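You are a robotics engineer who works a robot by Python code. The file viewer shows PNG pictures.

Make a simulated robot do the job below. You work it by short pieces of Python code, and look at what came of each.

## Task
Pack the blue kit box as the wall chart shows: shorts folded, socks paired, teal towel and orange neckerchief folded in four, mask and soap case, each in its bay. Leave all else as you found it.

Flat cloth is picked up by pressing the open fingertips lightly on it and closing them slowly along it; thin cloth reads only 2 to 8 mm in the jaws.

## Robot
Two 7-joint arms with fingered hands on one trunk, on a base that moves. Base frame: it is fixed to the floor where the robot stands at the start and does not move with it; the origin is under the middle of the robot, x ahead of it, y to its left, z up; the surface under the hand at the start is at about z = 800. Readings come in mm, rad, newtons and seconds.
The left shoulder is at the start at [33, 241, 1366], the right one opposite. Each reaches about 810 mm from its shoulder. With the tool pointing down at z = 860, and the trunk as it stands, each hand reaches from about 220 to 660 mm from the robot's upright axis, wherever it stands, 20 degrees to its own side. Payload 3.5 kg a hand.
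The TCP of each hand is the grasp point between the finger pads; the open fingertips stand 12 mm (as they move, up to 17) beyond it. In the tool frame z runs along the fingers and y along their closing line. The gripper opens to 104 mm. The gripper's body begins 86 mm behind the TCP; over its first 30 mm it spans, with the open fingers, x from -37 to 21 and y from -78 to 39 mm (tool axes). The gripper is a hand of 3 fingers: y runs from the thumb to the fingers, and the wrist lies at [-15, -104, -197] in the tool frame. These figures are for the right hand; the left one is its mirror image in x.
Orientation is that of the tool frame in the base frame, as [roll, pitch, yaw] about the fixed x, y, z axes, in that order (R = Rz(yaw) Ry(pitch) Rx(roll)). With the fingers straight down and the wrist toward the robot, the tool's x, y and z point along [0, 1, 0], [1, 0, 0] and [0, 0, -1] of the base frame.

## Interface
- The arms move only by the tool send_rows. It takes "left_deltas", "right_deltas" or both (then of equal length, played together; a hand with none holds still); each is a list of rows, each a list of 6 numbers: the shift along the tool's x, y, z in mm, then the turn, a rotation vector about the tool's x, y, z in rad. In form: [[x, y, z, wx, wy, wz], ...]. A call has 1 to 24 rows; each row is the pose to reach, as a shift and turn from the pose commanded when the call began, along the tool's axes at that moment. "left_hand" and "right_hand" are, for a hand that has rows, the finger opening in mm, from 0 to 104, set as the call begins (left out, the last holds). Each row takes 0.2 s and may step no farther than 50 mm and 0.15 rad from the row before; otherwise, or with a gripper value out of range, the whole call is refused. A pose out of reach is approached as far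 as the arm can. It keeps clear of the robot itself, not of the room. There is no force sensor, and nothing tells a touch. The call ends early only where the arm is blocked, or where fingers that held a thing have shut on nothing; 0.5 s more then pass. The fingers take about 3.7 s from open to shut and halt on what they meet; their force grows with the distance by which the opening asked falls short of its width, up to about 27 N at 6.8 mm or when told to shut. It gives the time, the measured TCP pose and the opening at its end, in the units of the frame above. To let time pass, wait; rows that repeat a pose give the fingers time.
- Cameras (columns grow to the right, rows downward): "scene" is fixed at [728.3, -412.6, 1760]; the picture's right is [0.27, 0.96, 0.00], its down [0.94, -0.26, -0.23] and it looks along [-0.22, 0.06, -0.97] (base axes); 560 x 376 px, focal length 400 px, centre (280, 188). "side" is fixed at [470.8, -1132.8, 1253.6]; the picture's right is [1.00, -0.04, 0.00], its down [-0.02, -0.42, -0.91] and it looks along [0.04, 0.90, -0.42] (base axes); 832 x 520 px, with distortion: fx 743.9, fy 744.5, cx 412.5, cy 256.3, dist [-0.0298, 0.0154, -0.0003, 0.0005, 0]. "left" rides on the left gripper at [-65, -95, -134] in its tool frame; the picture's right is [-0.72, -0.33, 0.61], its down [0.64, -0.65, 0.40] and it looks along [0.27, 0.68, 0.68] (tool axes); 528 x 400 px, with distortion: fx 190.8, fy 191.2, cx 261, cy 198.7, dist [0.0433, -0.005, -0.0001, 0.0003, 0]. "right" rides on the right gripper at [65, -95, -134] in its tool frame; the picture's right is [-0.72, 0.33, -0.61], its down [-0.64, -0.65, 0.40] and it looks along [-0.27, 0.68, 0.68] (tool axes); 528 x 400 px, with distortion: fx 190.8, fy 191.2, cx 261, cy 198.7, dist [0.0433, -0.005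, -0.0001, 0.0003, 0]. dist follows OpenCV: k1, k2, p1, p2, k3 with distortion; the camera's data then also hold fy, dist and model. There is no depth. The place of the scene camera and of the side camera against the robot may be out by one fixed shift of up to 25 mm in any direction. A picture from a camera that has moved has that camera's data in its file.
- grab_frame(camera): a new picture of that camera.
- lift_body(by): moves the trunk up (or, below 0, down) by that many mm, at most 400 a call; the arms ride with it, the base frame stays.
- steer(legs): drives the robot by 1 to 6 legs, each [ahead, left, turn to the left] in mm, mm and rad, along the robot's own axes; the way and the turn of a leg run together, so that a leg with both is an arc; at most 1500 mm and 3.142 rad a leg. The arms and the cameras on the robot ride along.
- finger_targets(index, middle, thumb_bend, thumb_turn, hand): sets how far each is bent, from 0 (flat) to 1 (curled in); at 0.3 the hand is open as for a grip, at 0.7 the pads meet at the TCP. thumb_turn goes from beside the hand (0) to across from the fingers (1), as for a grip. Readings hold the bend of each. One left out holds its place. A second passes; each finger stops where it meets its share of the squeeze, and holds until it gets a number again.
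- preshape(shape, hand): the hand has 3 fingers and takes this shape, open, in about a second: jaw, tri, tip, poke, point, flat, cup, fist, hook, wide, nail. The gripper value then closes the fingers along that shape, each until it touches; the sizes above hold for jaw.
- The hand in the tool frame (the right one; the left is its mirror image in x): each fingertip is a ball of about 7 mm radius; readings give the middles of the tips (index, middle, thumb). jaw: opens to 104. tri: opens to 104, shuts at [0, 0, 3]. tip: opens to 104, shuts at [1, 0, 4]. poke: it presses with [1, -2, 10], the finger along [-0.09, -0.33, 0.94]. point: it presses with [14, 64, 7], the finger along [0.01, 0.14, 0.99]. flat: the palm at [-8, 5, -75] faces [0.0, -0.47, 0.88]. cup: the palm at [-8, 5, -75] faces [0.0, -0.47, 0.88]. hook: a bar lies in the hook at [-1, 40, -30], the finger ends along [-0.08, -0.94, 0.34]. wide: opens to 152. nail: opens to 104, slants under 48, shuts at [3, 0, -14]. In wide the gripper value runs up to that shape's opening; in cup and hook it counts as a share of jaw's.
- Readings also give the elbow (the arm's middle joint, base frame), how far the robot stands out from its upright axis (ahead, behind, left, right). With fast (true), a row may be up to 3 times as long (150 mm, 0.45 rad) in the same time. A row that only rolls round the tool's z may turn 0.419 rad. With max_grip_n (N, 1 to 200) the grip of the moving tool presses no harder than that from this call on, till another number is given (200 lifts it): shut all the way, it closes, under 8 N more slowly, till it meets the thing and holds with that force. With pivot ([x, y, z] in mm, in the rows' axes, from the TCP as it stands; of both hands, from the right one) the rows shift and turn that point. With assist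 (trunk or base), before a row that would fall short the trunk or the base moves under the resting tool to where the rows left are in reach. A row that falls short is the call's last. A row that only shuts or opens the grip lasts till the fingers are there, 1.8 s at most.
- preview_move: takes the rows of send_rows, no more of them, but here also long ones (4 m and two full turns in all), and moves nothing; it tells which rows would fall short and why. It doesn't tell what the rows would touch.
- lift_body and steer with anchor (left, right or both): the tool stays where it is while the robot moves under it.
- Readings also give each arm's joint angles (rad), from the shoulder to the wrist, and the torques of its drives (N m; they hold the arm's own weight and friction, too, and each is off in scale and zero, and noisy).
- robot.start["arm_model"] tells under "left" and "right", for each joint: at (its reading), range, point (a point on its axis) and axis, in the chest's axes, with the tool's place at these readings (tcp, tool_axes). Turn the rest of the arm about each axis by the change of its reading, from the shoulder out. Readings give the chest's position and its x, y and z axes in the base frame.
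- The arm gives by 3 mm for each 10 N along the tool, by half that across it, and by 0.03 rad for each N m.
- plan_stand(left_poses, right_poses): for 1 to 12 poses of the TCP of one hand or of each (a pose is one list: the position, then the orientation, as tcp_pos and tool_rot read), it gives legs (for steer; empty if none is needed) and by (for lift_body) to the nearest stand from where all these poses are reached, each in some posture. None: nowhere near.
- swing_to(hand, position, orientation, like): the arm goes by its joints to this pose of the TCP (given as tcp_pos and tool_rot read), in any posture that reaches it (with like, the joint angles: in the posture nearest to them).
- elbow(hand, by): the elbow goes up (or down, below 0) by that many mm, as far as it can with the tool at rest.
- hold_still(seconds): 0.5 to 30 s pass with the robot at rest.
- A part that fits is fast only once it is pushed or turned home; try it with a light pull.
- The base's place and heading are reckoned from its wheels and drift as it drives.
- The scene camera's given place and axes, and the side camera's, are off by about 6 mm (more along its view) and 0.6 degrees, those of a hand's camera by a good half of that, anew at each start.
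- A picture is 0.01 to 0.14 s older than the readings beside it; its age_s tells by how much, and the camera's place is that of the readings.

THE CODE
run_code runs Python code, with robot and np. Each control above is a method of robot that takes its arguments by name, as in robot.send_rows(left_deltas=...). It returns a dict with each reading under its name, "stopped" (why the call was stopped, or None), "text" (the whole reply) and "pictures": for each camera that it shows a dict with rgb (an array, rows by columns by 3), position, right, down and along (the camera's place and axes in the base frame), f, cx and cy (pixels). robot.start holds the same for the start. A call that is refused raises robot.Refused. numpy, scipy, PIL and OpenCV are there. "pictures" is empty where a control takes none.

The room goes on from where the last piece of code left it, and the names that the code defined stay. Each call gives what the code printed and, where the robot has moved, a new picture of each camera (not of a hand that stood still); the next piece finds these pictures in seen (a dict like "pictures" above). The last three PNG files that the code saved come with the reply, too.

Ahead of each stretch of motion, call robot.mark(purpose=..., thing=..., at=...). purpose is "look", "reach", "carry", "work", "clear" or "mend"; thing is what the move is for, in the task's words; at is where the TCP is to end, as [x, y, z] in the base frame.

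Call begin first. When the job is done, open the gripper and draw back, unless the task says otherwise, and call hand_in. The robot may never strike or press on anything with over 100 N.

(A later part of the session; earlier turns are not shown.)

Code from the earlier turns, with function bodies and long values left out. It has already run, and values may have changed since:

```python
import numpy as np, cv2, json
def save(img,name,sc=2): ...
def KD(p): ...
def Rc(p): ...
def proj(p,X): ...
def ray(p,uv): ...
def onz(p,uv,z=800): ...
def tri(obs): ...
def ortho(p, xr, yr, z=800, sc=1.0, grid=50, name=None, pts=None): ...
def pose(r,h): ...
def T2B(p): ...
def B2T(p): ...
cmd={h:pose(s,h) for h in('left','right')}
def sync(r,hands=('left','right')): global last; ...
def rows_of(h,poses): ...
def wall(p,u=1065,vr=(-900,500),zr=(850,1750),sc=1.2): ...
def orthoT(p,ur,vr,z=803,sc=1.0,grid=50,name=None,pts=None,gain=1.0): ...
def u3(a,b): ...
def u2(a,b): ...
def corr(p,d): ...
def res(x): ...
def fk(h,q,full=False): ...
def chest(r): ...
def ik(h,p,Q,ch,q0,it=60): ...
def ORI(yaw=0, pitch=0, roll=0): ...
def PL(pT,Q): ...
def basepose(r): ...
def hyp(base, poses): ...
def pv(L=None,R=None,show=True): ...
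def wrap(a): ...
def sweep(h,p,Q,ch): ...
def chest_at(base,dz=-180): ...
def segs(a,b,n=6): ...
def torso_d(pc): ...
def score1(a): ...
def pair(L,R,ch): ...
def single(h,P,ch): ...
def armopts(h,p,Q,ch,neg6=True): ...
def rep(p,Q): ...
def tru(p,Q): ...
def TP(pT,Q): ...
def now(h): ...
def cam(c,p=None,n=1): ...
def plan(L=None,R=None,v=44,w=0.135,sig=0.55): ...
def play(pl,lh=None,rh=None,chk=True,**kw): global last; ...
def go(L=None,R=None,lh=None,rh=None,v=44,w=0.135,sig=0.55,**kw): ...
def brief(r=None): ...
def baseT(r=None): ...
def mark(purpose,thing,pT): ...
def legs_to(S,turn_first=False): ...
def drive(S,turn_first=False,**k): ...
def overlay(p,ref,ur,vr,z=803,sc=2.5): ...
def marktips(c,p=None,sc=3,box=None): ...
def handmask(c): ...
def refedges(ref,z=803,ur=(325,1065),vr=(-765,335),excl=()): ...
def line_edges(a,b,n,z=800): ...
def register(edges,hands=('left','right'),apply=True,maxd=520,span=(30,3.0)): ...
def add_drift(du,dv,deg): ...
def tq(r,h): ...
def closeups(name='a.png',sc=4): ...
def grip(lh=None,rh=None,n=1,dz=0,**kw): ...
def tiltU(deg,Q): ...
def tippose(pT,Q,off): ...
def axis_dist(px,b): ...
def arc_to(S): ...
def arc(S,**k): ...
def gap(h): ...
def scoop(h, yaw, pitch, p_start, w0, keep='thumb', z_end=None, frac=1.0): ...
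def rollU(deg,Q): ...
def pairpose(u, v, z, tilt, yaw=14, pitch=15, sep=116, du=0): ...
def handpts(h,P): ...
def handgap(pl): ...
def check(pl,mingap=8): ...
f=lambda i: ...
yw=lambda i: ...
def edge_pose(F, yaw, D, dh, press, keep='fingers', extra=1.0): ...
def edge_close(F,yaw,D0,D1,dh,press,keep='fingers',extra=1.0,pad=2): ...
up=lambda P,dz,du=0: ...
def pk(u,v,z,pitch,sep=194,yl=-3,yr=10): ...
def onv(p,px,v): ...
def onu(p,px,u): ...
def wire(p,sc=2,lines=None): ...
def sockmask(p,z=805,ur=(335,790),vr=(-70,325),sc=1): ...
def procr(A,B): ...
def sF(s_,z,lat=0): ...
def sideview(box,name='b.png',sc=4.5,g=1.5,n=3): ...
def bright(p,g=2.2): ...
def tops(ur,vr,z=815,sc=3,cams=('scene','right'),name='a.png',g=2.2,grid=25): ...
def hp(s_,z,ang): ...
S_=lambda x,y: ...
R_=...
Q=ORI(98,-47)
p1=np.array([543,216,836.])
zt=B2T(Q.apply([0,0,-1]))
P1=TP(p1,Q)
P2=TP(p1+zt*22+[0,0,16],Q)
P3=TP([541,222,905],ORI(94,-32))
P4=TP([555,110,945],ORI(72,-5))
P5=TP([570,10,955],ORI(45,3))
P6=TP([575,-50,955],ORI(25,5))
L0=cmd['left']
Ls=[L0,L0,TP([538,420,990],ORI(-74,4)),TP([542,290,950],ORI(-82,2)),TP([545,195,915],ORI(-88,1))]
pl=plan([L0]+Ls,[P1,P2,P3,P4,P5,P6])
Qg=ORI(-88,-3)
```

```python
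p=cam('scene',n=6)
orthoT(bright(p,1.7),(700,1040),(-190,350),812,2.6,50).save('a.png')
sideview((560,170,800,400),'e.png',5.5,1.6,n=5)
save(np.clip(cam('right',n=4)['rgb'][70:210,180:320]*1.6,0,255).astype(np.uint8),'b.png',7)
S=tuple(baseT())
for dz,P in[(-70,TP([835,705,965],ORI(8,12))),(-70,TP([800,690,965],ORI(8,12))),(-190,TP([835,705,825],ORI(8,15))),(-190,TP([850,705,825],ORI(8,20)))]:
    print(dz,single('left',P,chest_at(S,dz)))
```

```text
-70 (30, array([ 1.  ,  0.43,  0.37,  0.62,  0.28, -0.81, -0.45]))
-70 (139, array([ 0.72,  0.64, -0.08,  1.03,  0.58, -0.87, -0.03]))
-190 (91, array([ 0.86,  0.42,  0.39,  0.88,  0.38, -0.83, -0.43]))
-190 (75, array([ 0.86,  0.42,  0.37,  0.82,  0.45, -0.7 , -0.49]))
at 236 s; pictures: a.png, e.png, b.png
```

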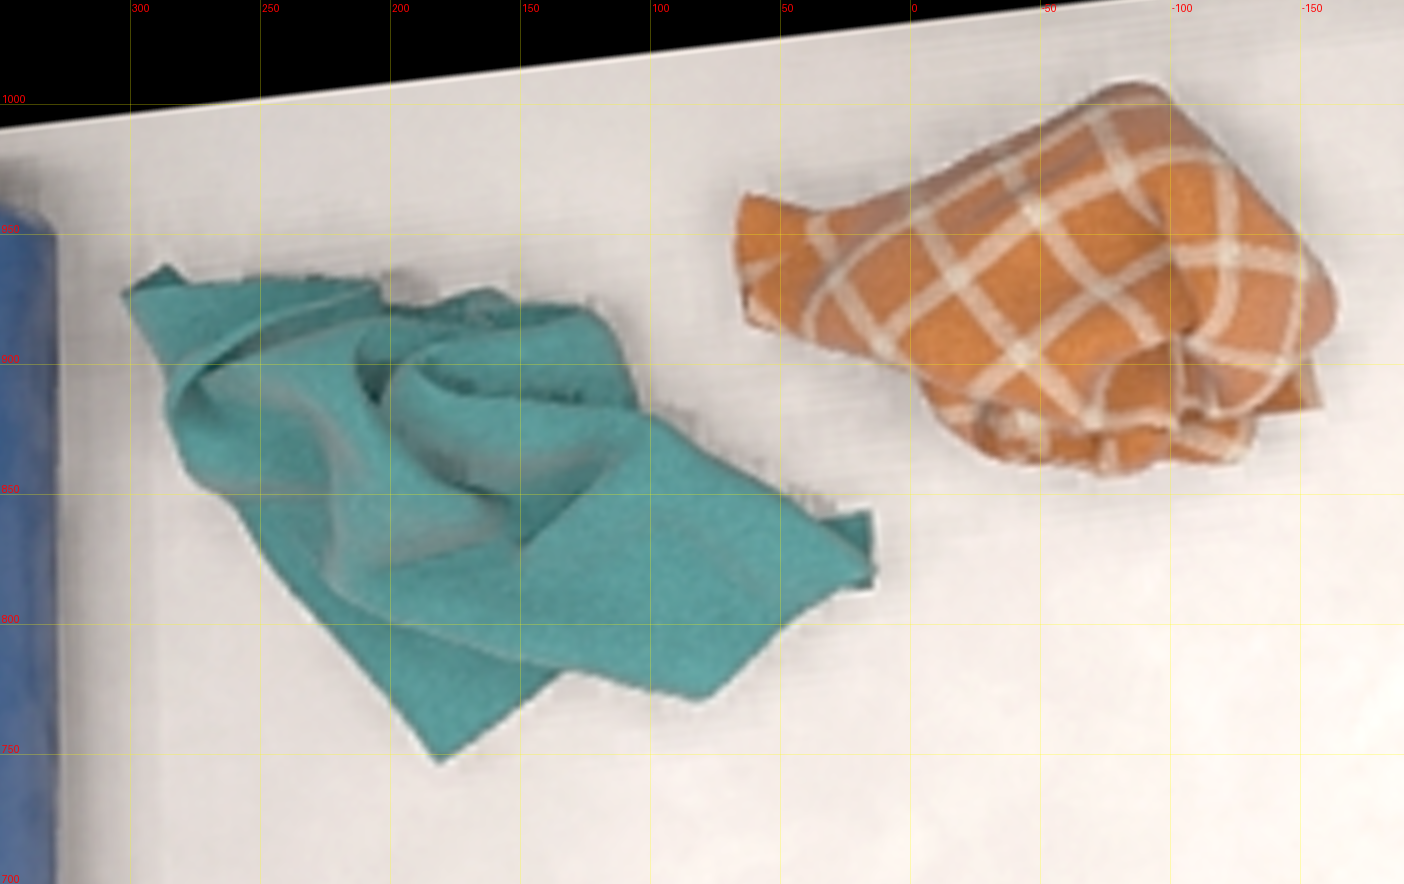

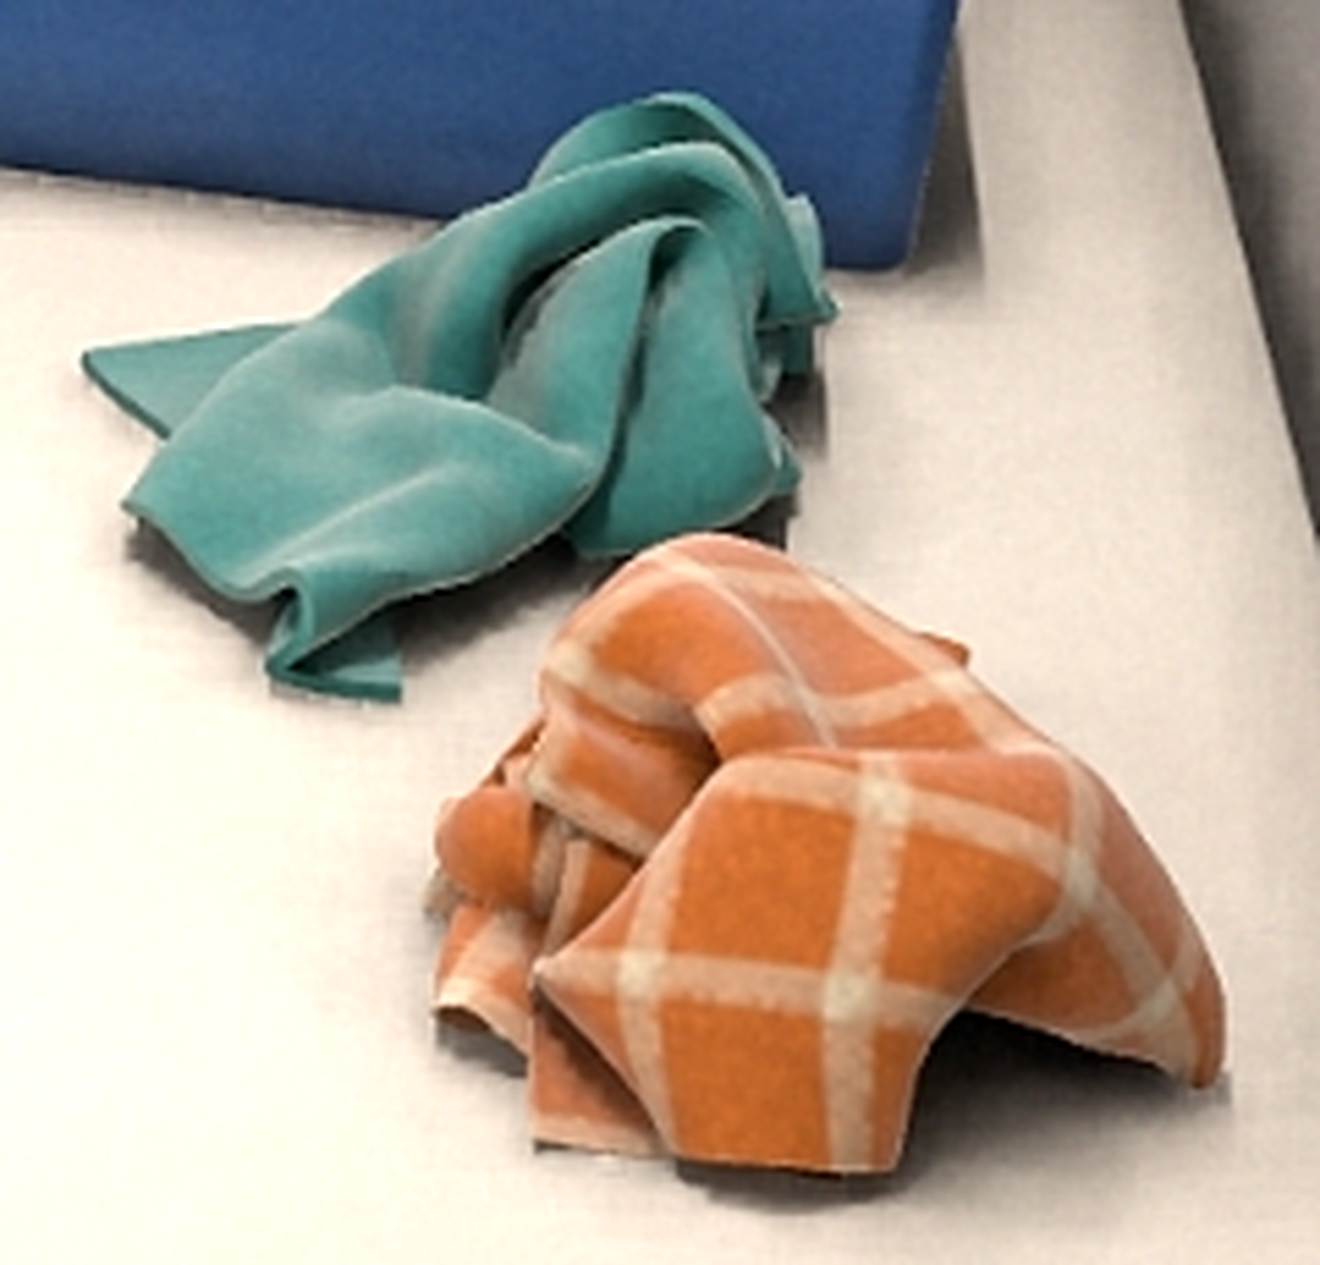

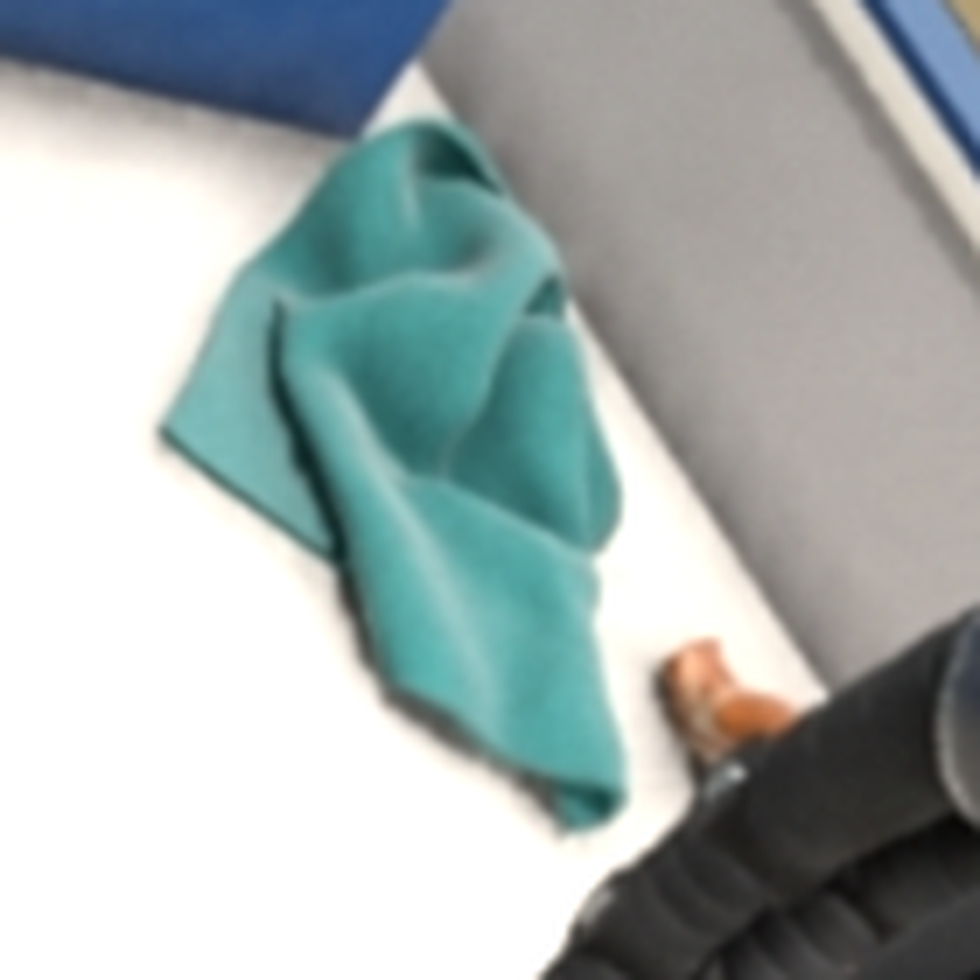

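```python
S=tuple(baseT())
PR=TP([735,-15,1050],ORI(5,12))
sc_,q_=single('right',PR,chest_at(S,-70)); print(sc_,q_)
print(single('right',TP([845,18,812],ORI(0,12,15)),chest_at(S,-190)),single('left',TP([750,181,812],ORI(-10,5)),chest_at(S,-190)))
mark('reach','teal towel',[735,-15,1050])
r=robot.swing_to(hand='right',position=[float(a) for a in PR[0]],orientation=[float(a) for a in PR[1].as_euler('xyz')],like=[float(a) for a in q_])
print(r['text'][:300]); last=r; cmd['right']=PR; brief()
```

```text
147 [ 1.47  0.71 -1.55  1.56  0.77 -0.86  0.96]
(35, array([ 1.53,  0.22, -2.18,  0.65,  2.02, -0.15,  0.32])) (95, array([ 1.39,  0.17, -1.66,  1.21,  0.58, -1.02,  1.31]))
time_s: 239.9
left_tcp_pos: [570.2, -36.2, 815.4]
left_tool_rot: [-3.089, 0.0, -0.346]
left_grip_width: 21.4
left_shape: jaw
left_bend: [0.63, 0.63, 0.61, 1.0]
left_fingertips: [[-6.3, 15.3, 4.0], [10.8, 16.0, 4.0], [0.3, -20.0, 2.9]]
left_joint angles: [0.705, 0.208, -1.045, 1.274, 1.019, -1.011, -
t 239.9 stopped None
  left T [545.3 180.  815.4] w 21.4 err [ 0.3 -0.   0.4] 0.002 tipz [803.6 803.6 806.6] q [ 0.7   0.21 -1.04  1.27  1.02 -1.01 -0.71] elbow [ 382.  489. 1063.]
  right T [ 734.8  -15.7 1050.1] w 28.5 err [-0.2 -0.7  0.1] 0.004 tipz [1042.8 1044.  1035.8] q [ 1.41  0.7  -1.48  1.53  0.78 -0.87  0.89] elbow [ 367. -207. 1243.]
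  base [120.7 234.4  -5.5] chest z 1296.6
at 240 s; pictures: scene, right, side
```

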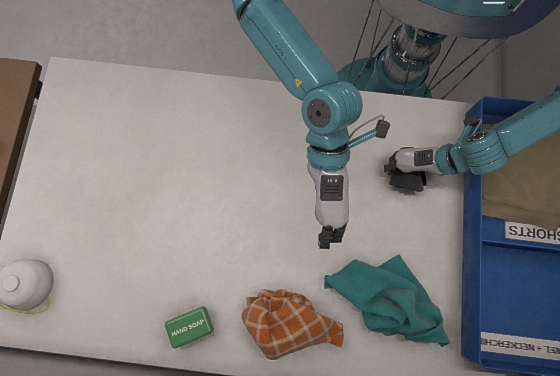

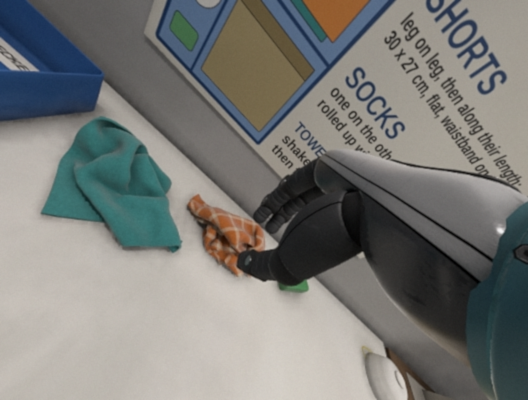

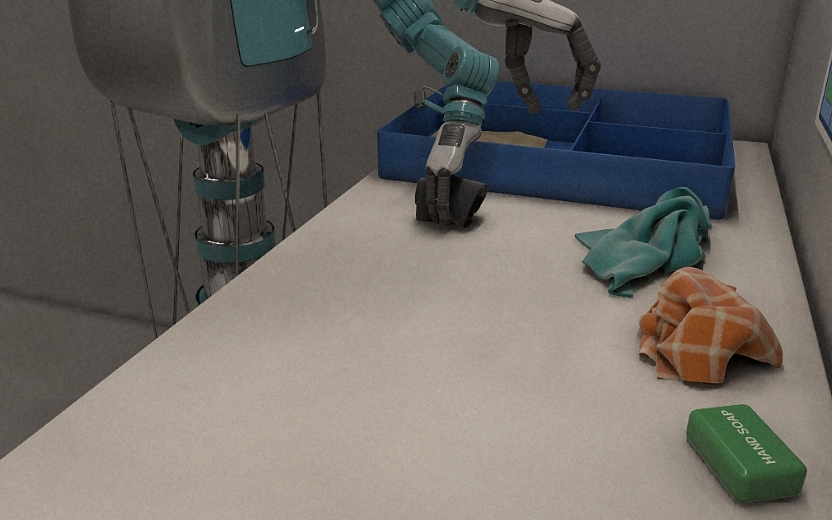

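```python
mark('carry','socks',[575,225,975])
go(L=[TP([545,180,860],ORI(-86,-1)),TP([575,225,975],ORI(-66,6))],v=[18,40]); brief(); print(gap('left'))
sideview((340,40,560,280),'e.png',4.5,2.2)
save(np.clip(cam('left',n=3)['rgb'][120:380,150:400]*2.0,0,255).astype(np.uint8),'b.png',3.5)
```

```text
t 241.8 stopped None
  left T [575.3 225.5 975.1] w 21.4 err [0.3 0.5 0.1] 0.002 tipz [965.8 965.8 963.1] q [ 0.7   0.45 -0.82  1.85  0.9  -1.18 -0.13] elbow [ 382.  564. 1082.]
  right T [ 735.   -15.7 1049.9] w 28.5 err [ 0.  -0.7 -0.1] 0.004 tipz [1042.6 1043.8 1035.6] q [ 1.41  0.7  -1.48  1.53  0.78 -0.87  0.89] elbow [ 367. -207. 1242.]
  base [120.7 234.4  -5.5] chest z 1296.6
[21.9 23.5 35.3 36. ]
at 244 s; pictures: scene, left, side, e.png, b.png
```

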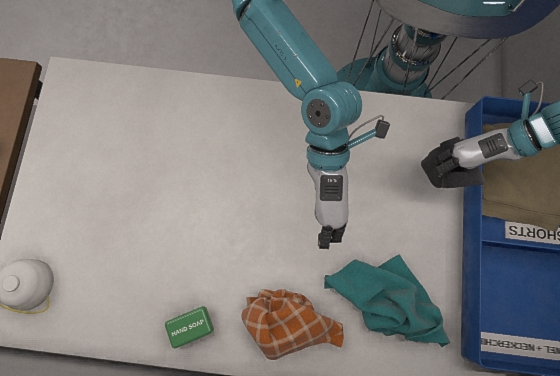

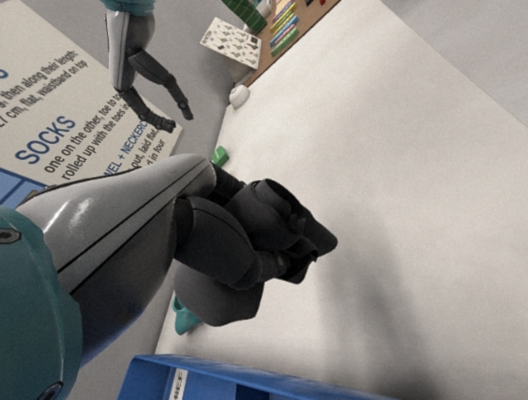

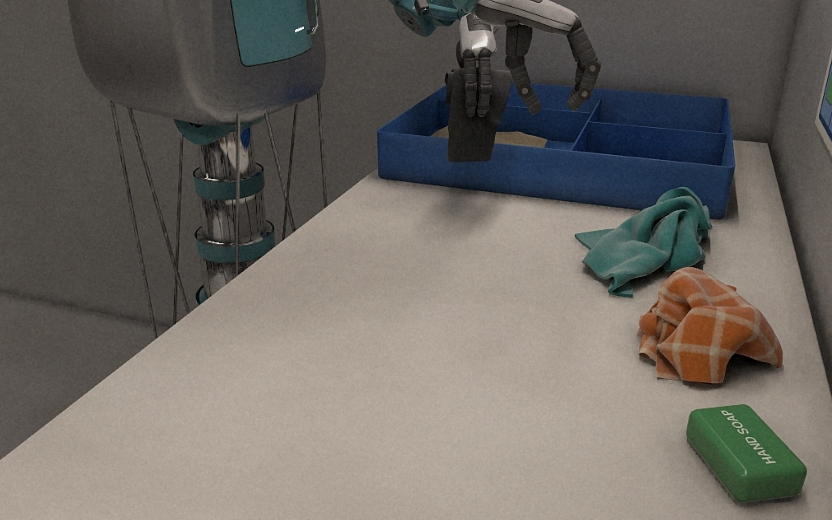

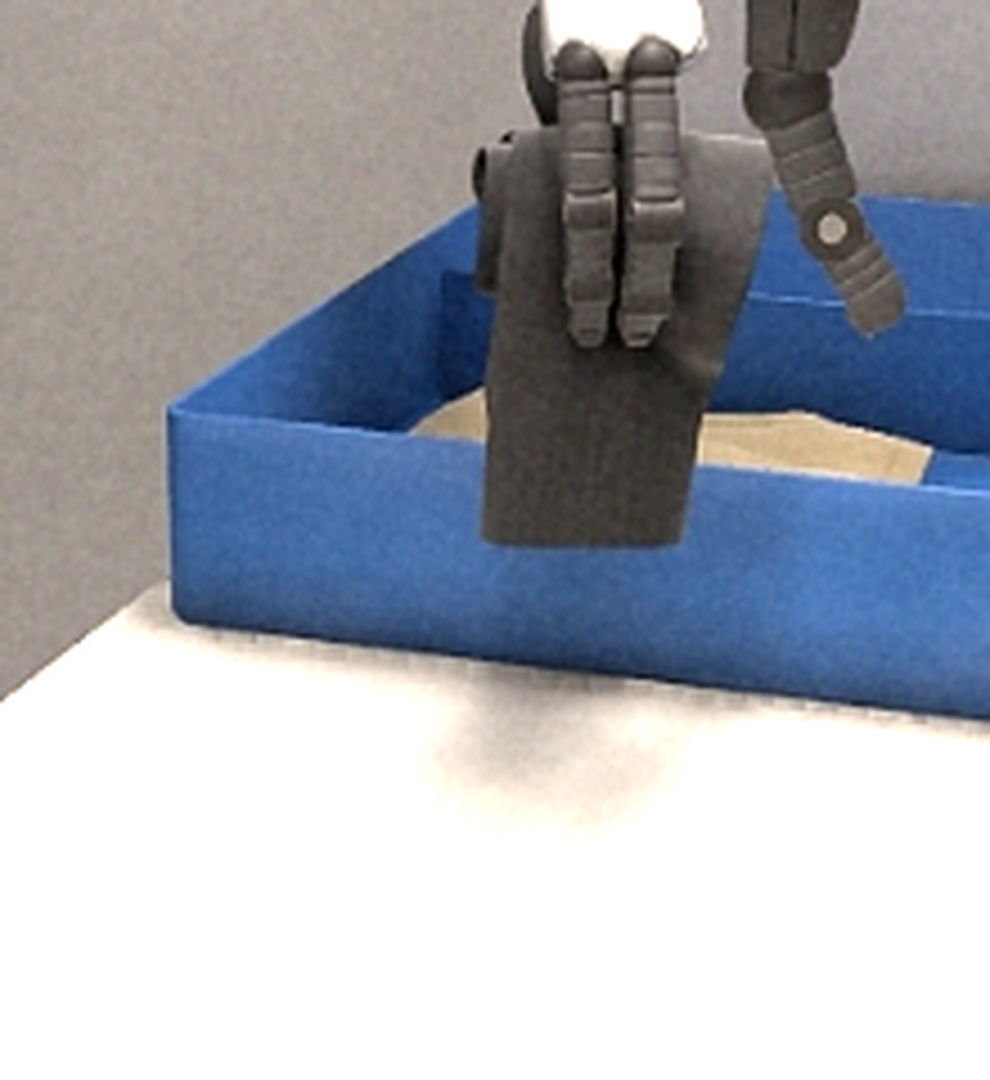

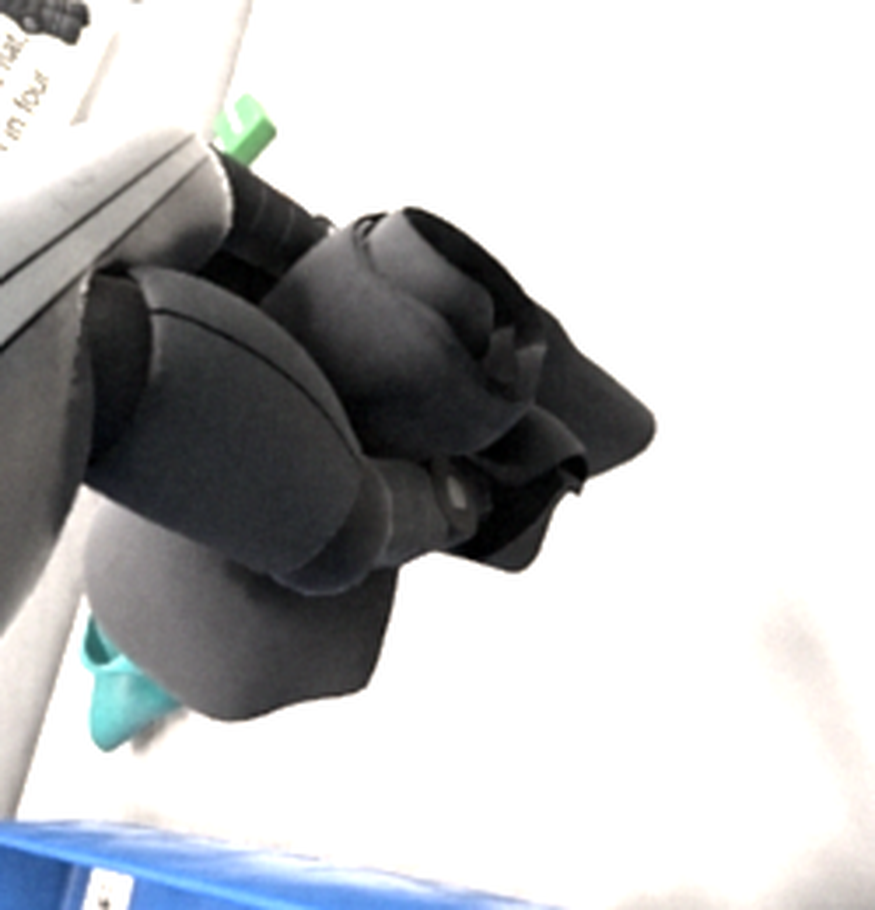

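```python
mark('carry','socks',[838,712,822])
go(L=[TP([640,380,1010],ORI(-38,8)),TP([735,600,1015],ORI(-6,10)),TP([775,703,1012],ORI(8,12))],v=42); brief(); print(gap('left'))
p=cam('left',n=2)
im=wire(bright(p,1.6))
orthoT(bright(p,1.6),(650,1000),(540,880),804,2.5,50).save('a.png')
```

```text
t 246.9 stopped None
  left T [ 774.8  703.5 1011.7] w 21.4 err [-0.2  0.5 -0.3] 0.003 tipz [1004.  1004.1  997.7] q [ 0.72  0.86 -0.3   1.2   0.74 -0.91  0.18] elbow [ 355.  677. 1150.]
  right T [ 735.   -15.5 1050.1] w 28.5 err [ 0.  -0.5  0.1] 0.004 tipz [1042.8 1044.  1035.8] q [ 1.41  0.7  -1.48  1.53  0.78 -0.87  0.89] elbow [ 367. -206. 1242.]
  base [120.7 234.4  -5.5] chest z 1296.6
[21.9 23.5 35.3 36. ]
at 248 s; pictures: scene, left, side, a.png
```

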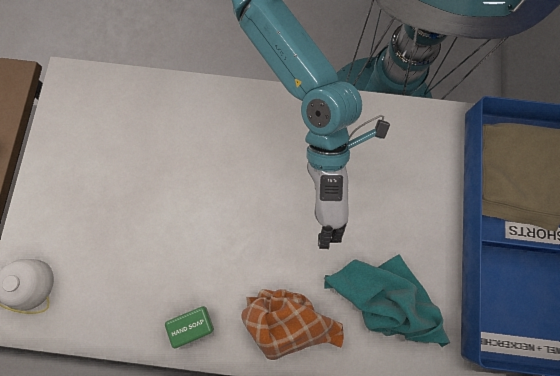

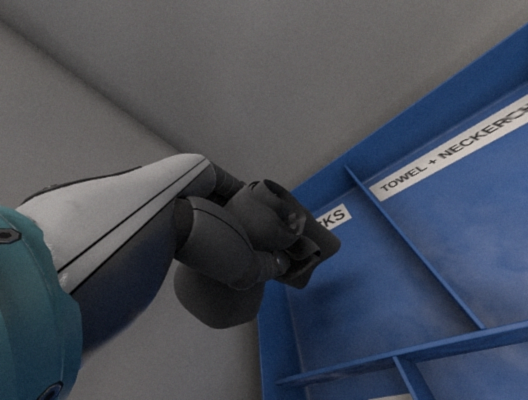

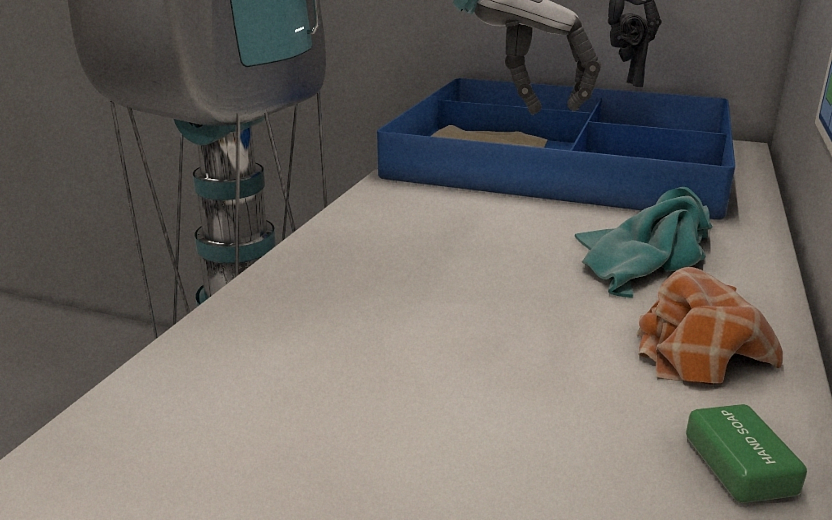

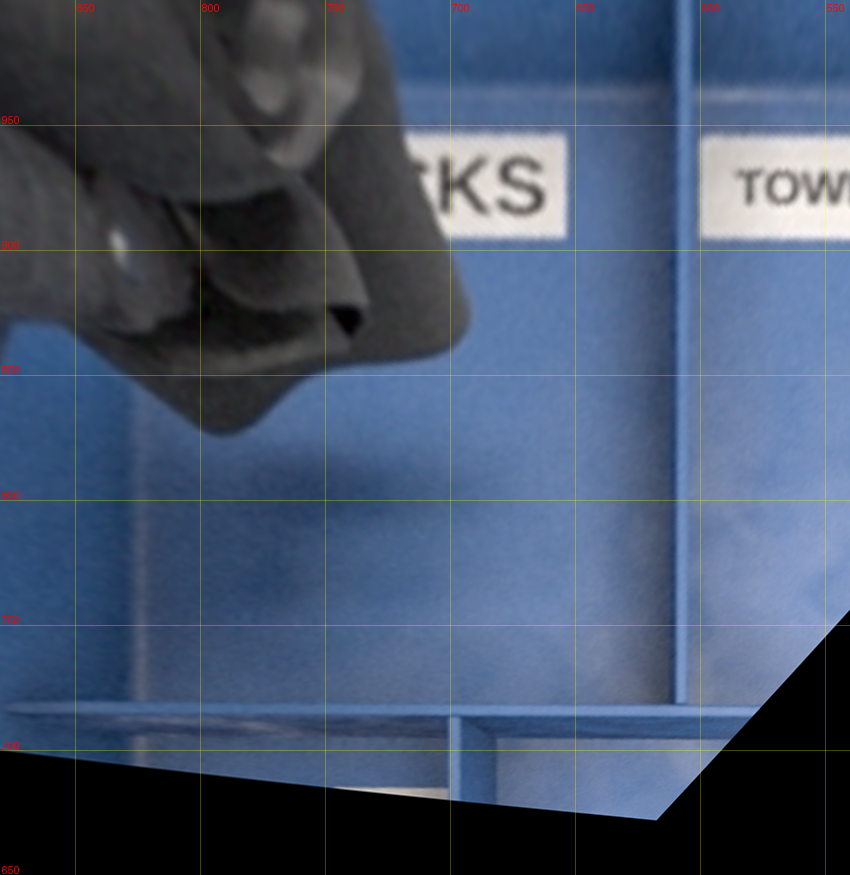

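```python
mark('carry','socks',[838,712,822])
r=robot.lift_body(by=-112); sync(r); brief(); print(now('left')[0])
Ls=[TP([795,706,866],ORI(8,14)),TP([822,710,838],ORI(8,15)),TP([842,713,822],ORI(8,15))]
go(L=Ls,v=20); brief()
save(np.clip(cam('left',n=3)['rgb'][120:400,150:450]*2.0,0,255).astype(np.uint8),'b.png',3.5)
```

```text
t 250.0 stopped None
  left T [774.5 703.5 901.2] w 21.4 err [0. 0. 0.] 0.0 tipz [893.4 893.6 887.3] q [ 0.64  0.87 -0.14  1.35  0.71 -0.98  0.19] elbow [ 357.  682. 1022.]
  right T [734.4 -15.6 939. ] w 28.5 err [0. 0. 0.] 0.0 tipz [931.7 932.9 924.7] q [ 1.05  0.63 -0.85  1.68  0.58 -1.16  0.62] elbow [ 368. -193. 1039.]
  base [120.7 234.4  -5.5] chest z 1184.8
[774.48530687 703.52475823 901.2       ]
t 252.4 stopped None
  left T [843.2 711.8 823.3] w 21.4 err [ 1.2 -1.2  1.3] 0.006 tipz [816.4 816.5 808.3] q [ 0.95  0.64 -0.26  0.66  0.8  -0.6  -0.21] elbow [ 429.  621. 1031.]
  right T [734.6 -15.8 938.4] w 28.5 err [ 0.3 -0.1 -0.6] 0.002 tipz [931.1 932.3 924.1] q [ 1.05  0.63 -0.85  1.68  0.58 -1.16  0.62] elbow [ 368. -193. 1039.]
  base [120.7 234.4  -5.5] chest z 1184.8
at 253 s; pictures: scene, right, left, side, b.png
```

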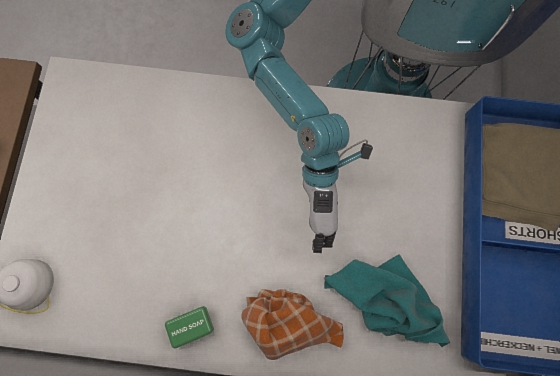

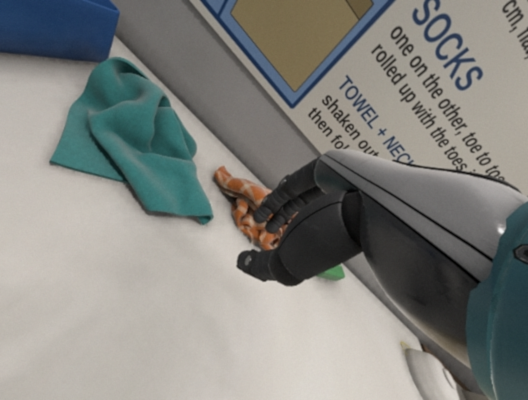

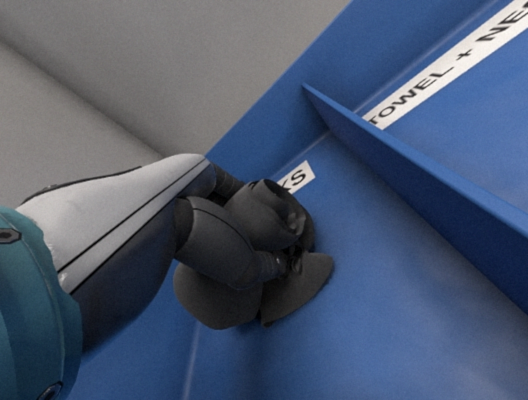

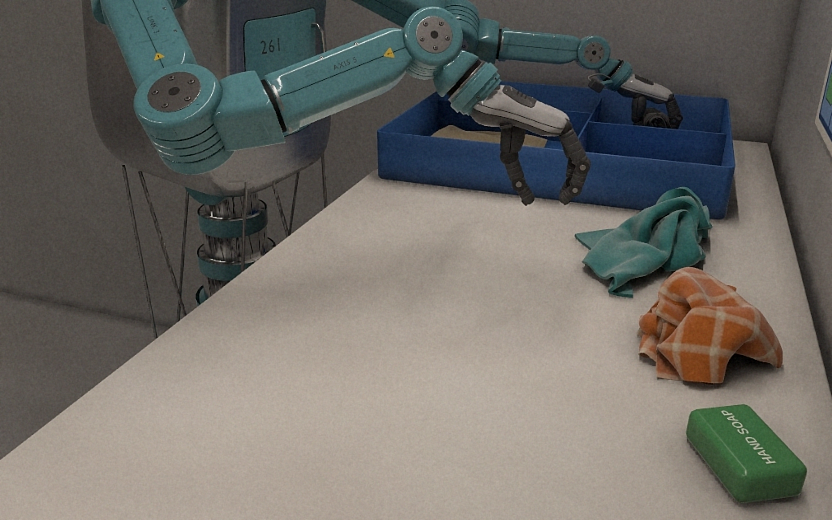

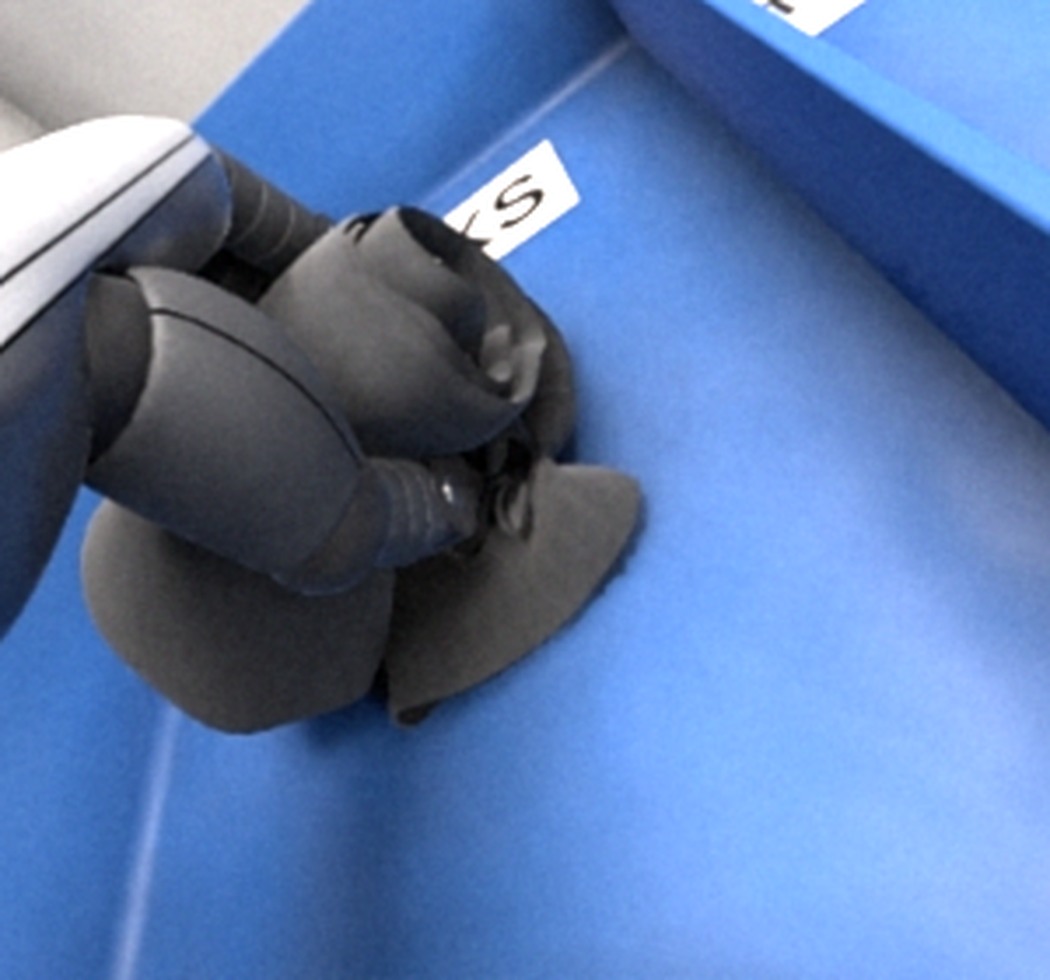

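```python
p=cam('left',n=3)
f=lambda x,y:(150+x/3.5-.5,120+y/3.5-.5)
for xy in[(400,715),(530,640),(638,490),(575,400)]: print([B2T(onz(p,f(*xy),z))[0].round() for z in(808,816)])
orthoT(bright(p,1.8),(760,920),(630,790),810,5,25).save('a.png')
sideview((610,70,700,150),'e.png',10,2.5,n=6)
```

```text
[array([788., 736., 808.]), array([784., 729., 816.])]
[array([791., 702., 808.]), array([787., 697., 816.])]
[array([809., 671., 808.]), array([804., 668., 816.])]
[array([836., 676., 808.]), array([829., 673., 816.])]
at 253 s; pictures: a.png, e.png
```

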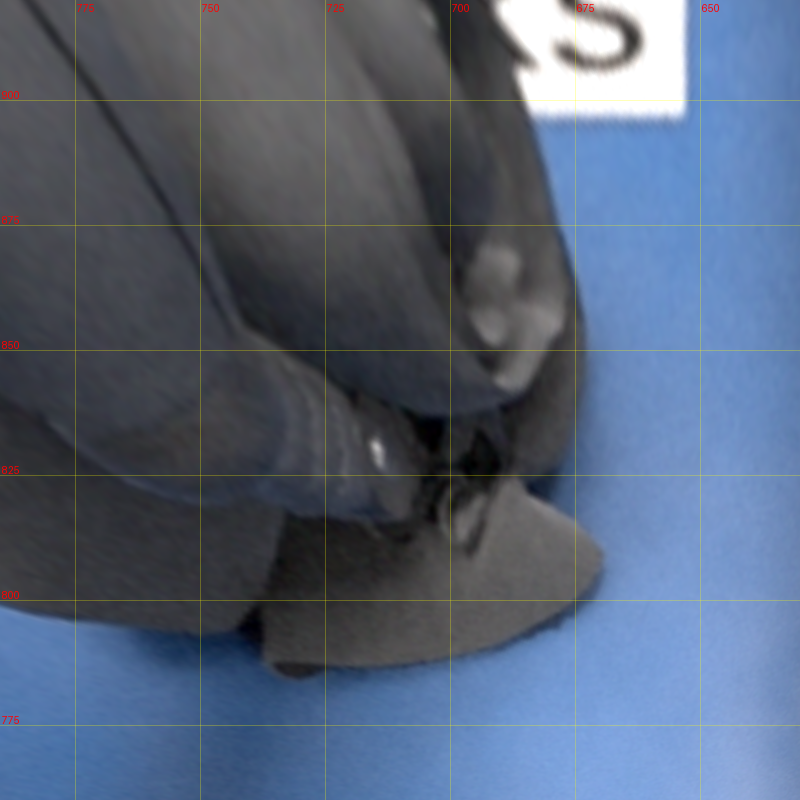

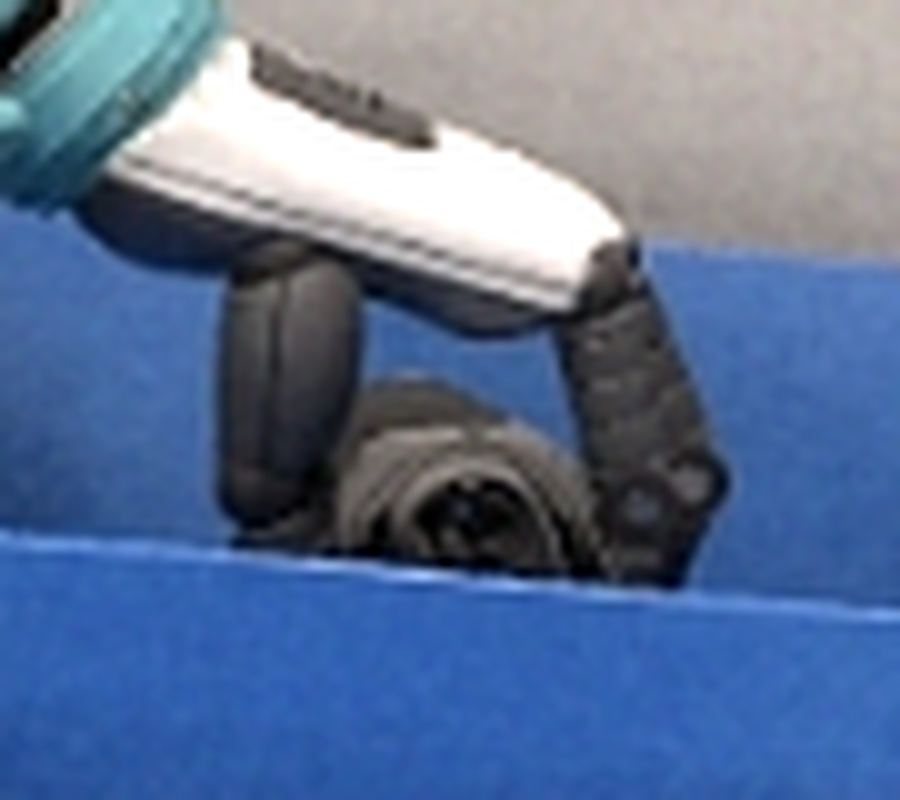

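```python
mark('clear','socks',[800,690,940])
P=cmd['left']
pl={'left':[up(P,d) for d in(1.5,3,4.5,6,7.5,9,10,11)]}
play(pl,lh=84); print(gap('left'))
go(L=[TP([836,712,885],ORI(8,14)),TP([800,690,940],ORI(4,10))],v=[22,36]); brief()
p=cam('left',n=3)
save(np.clip(p['rgb'][120:400,150:450]*2.0,0,255).astype(np.uint8),'b.png',3.5)
orthoT(bright(p,1.8),(700,970),(590,850),820,3,25).save('a.png')
```

```text
[84.5 85.3 98.3 98.7]
t 256.9 stopped None
  left T [800.7 689.2 938.6] w 81.9 err [ 0.7 -0.8 -1.4] 0.006 tipz [936.  936.5 919.9] q [ 0.86  0.84 -0.22  1.24  0.78 -1.08  0.06] elbow [ 393.  670. 1043.]
  right T [734.9 -15.6 938. ] w 28.5 err [ 0.5  0.  -1. ] 0.002 tipz [930.7 931.9 923.7] q [ 1.05  0.63 -0.85  1.68  0.58 -1.16  0.62] elbow [ 368. -193. 1039.]
  base [120.7 234.4  -5.5] chest z 1184.7
at 257 s; pictures: scene, left, side, b.png, a.png
```

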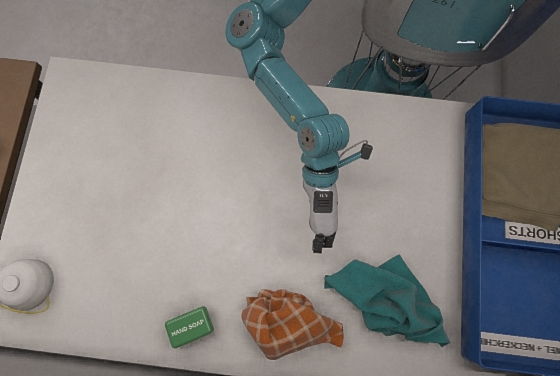

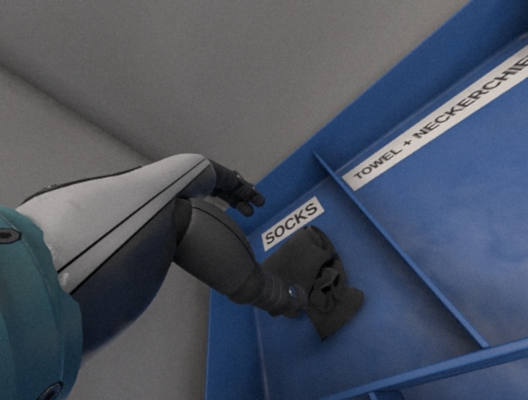

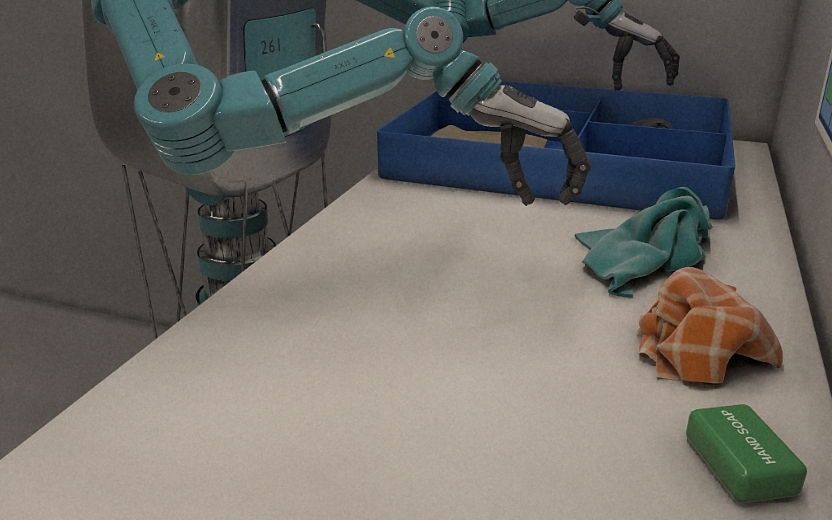

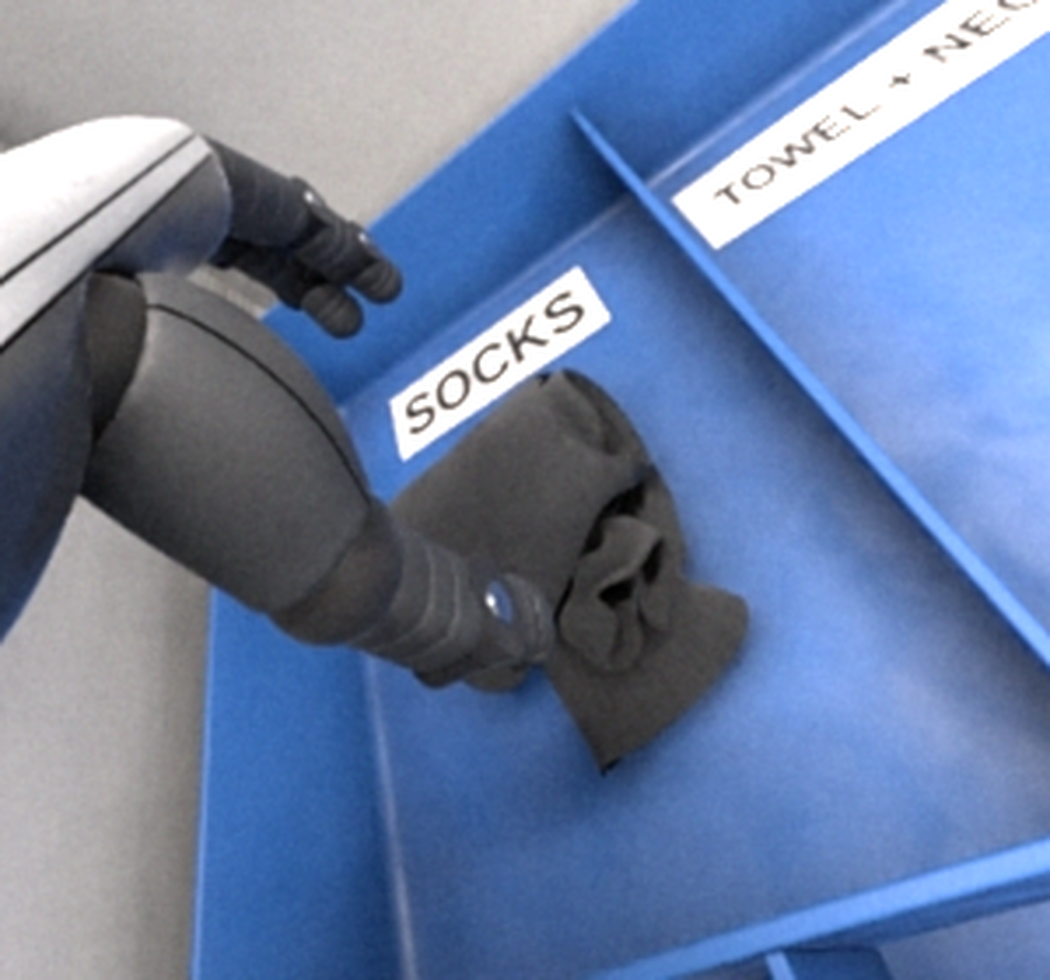

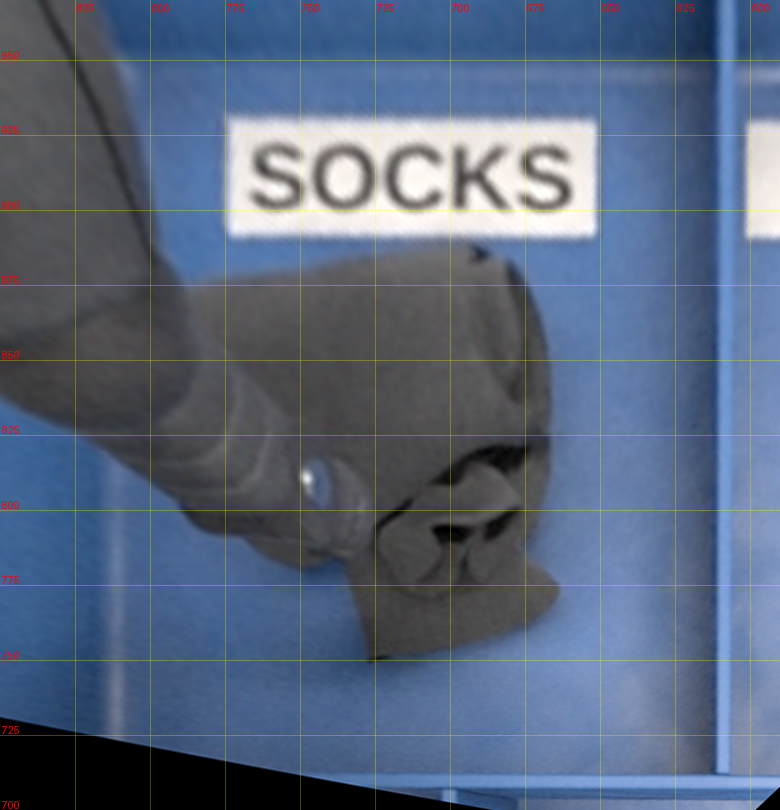

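```python
pr=cam('right',n=5); ps=cam('side',n=6); pc=cam('scene',n=6)
save(np.clip(pr['rgb'][45:235,40:230]*1.8,0,255).astype(np.uint8),'a.png',5.5)
save(np.clip(ps['rgb'][220:310,565:685]*2.0,0,255).astype(np.uint8),'b.png',10)
orthoT(bright(pc,1.7),(730,900),(-10,220),806,6,25).save('c.png')
```

```text
at 257 s; pictures: a.png, b.png, c.png
```

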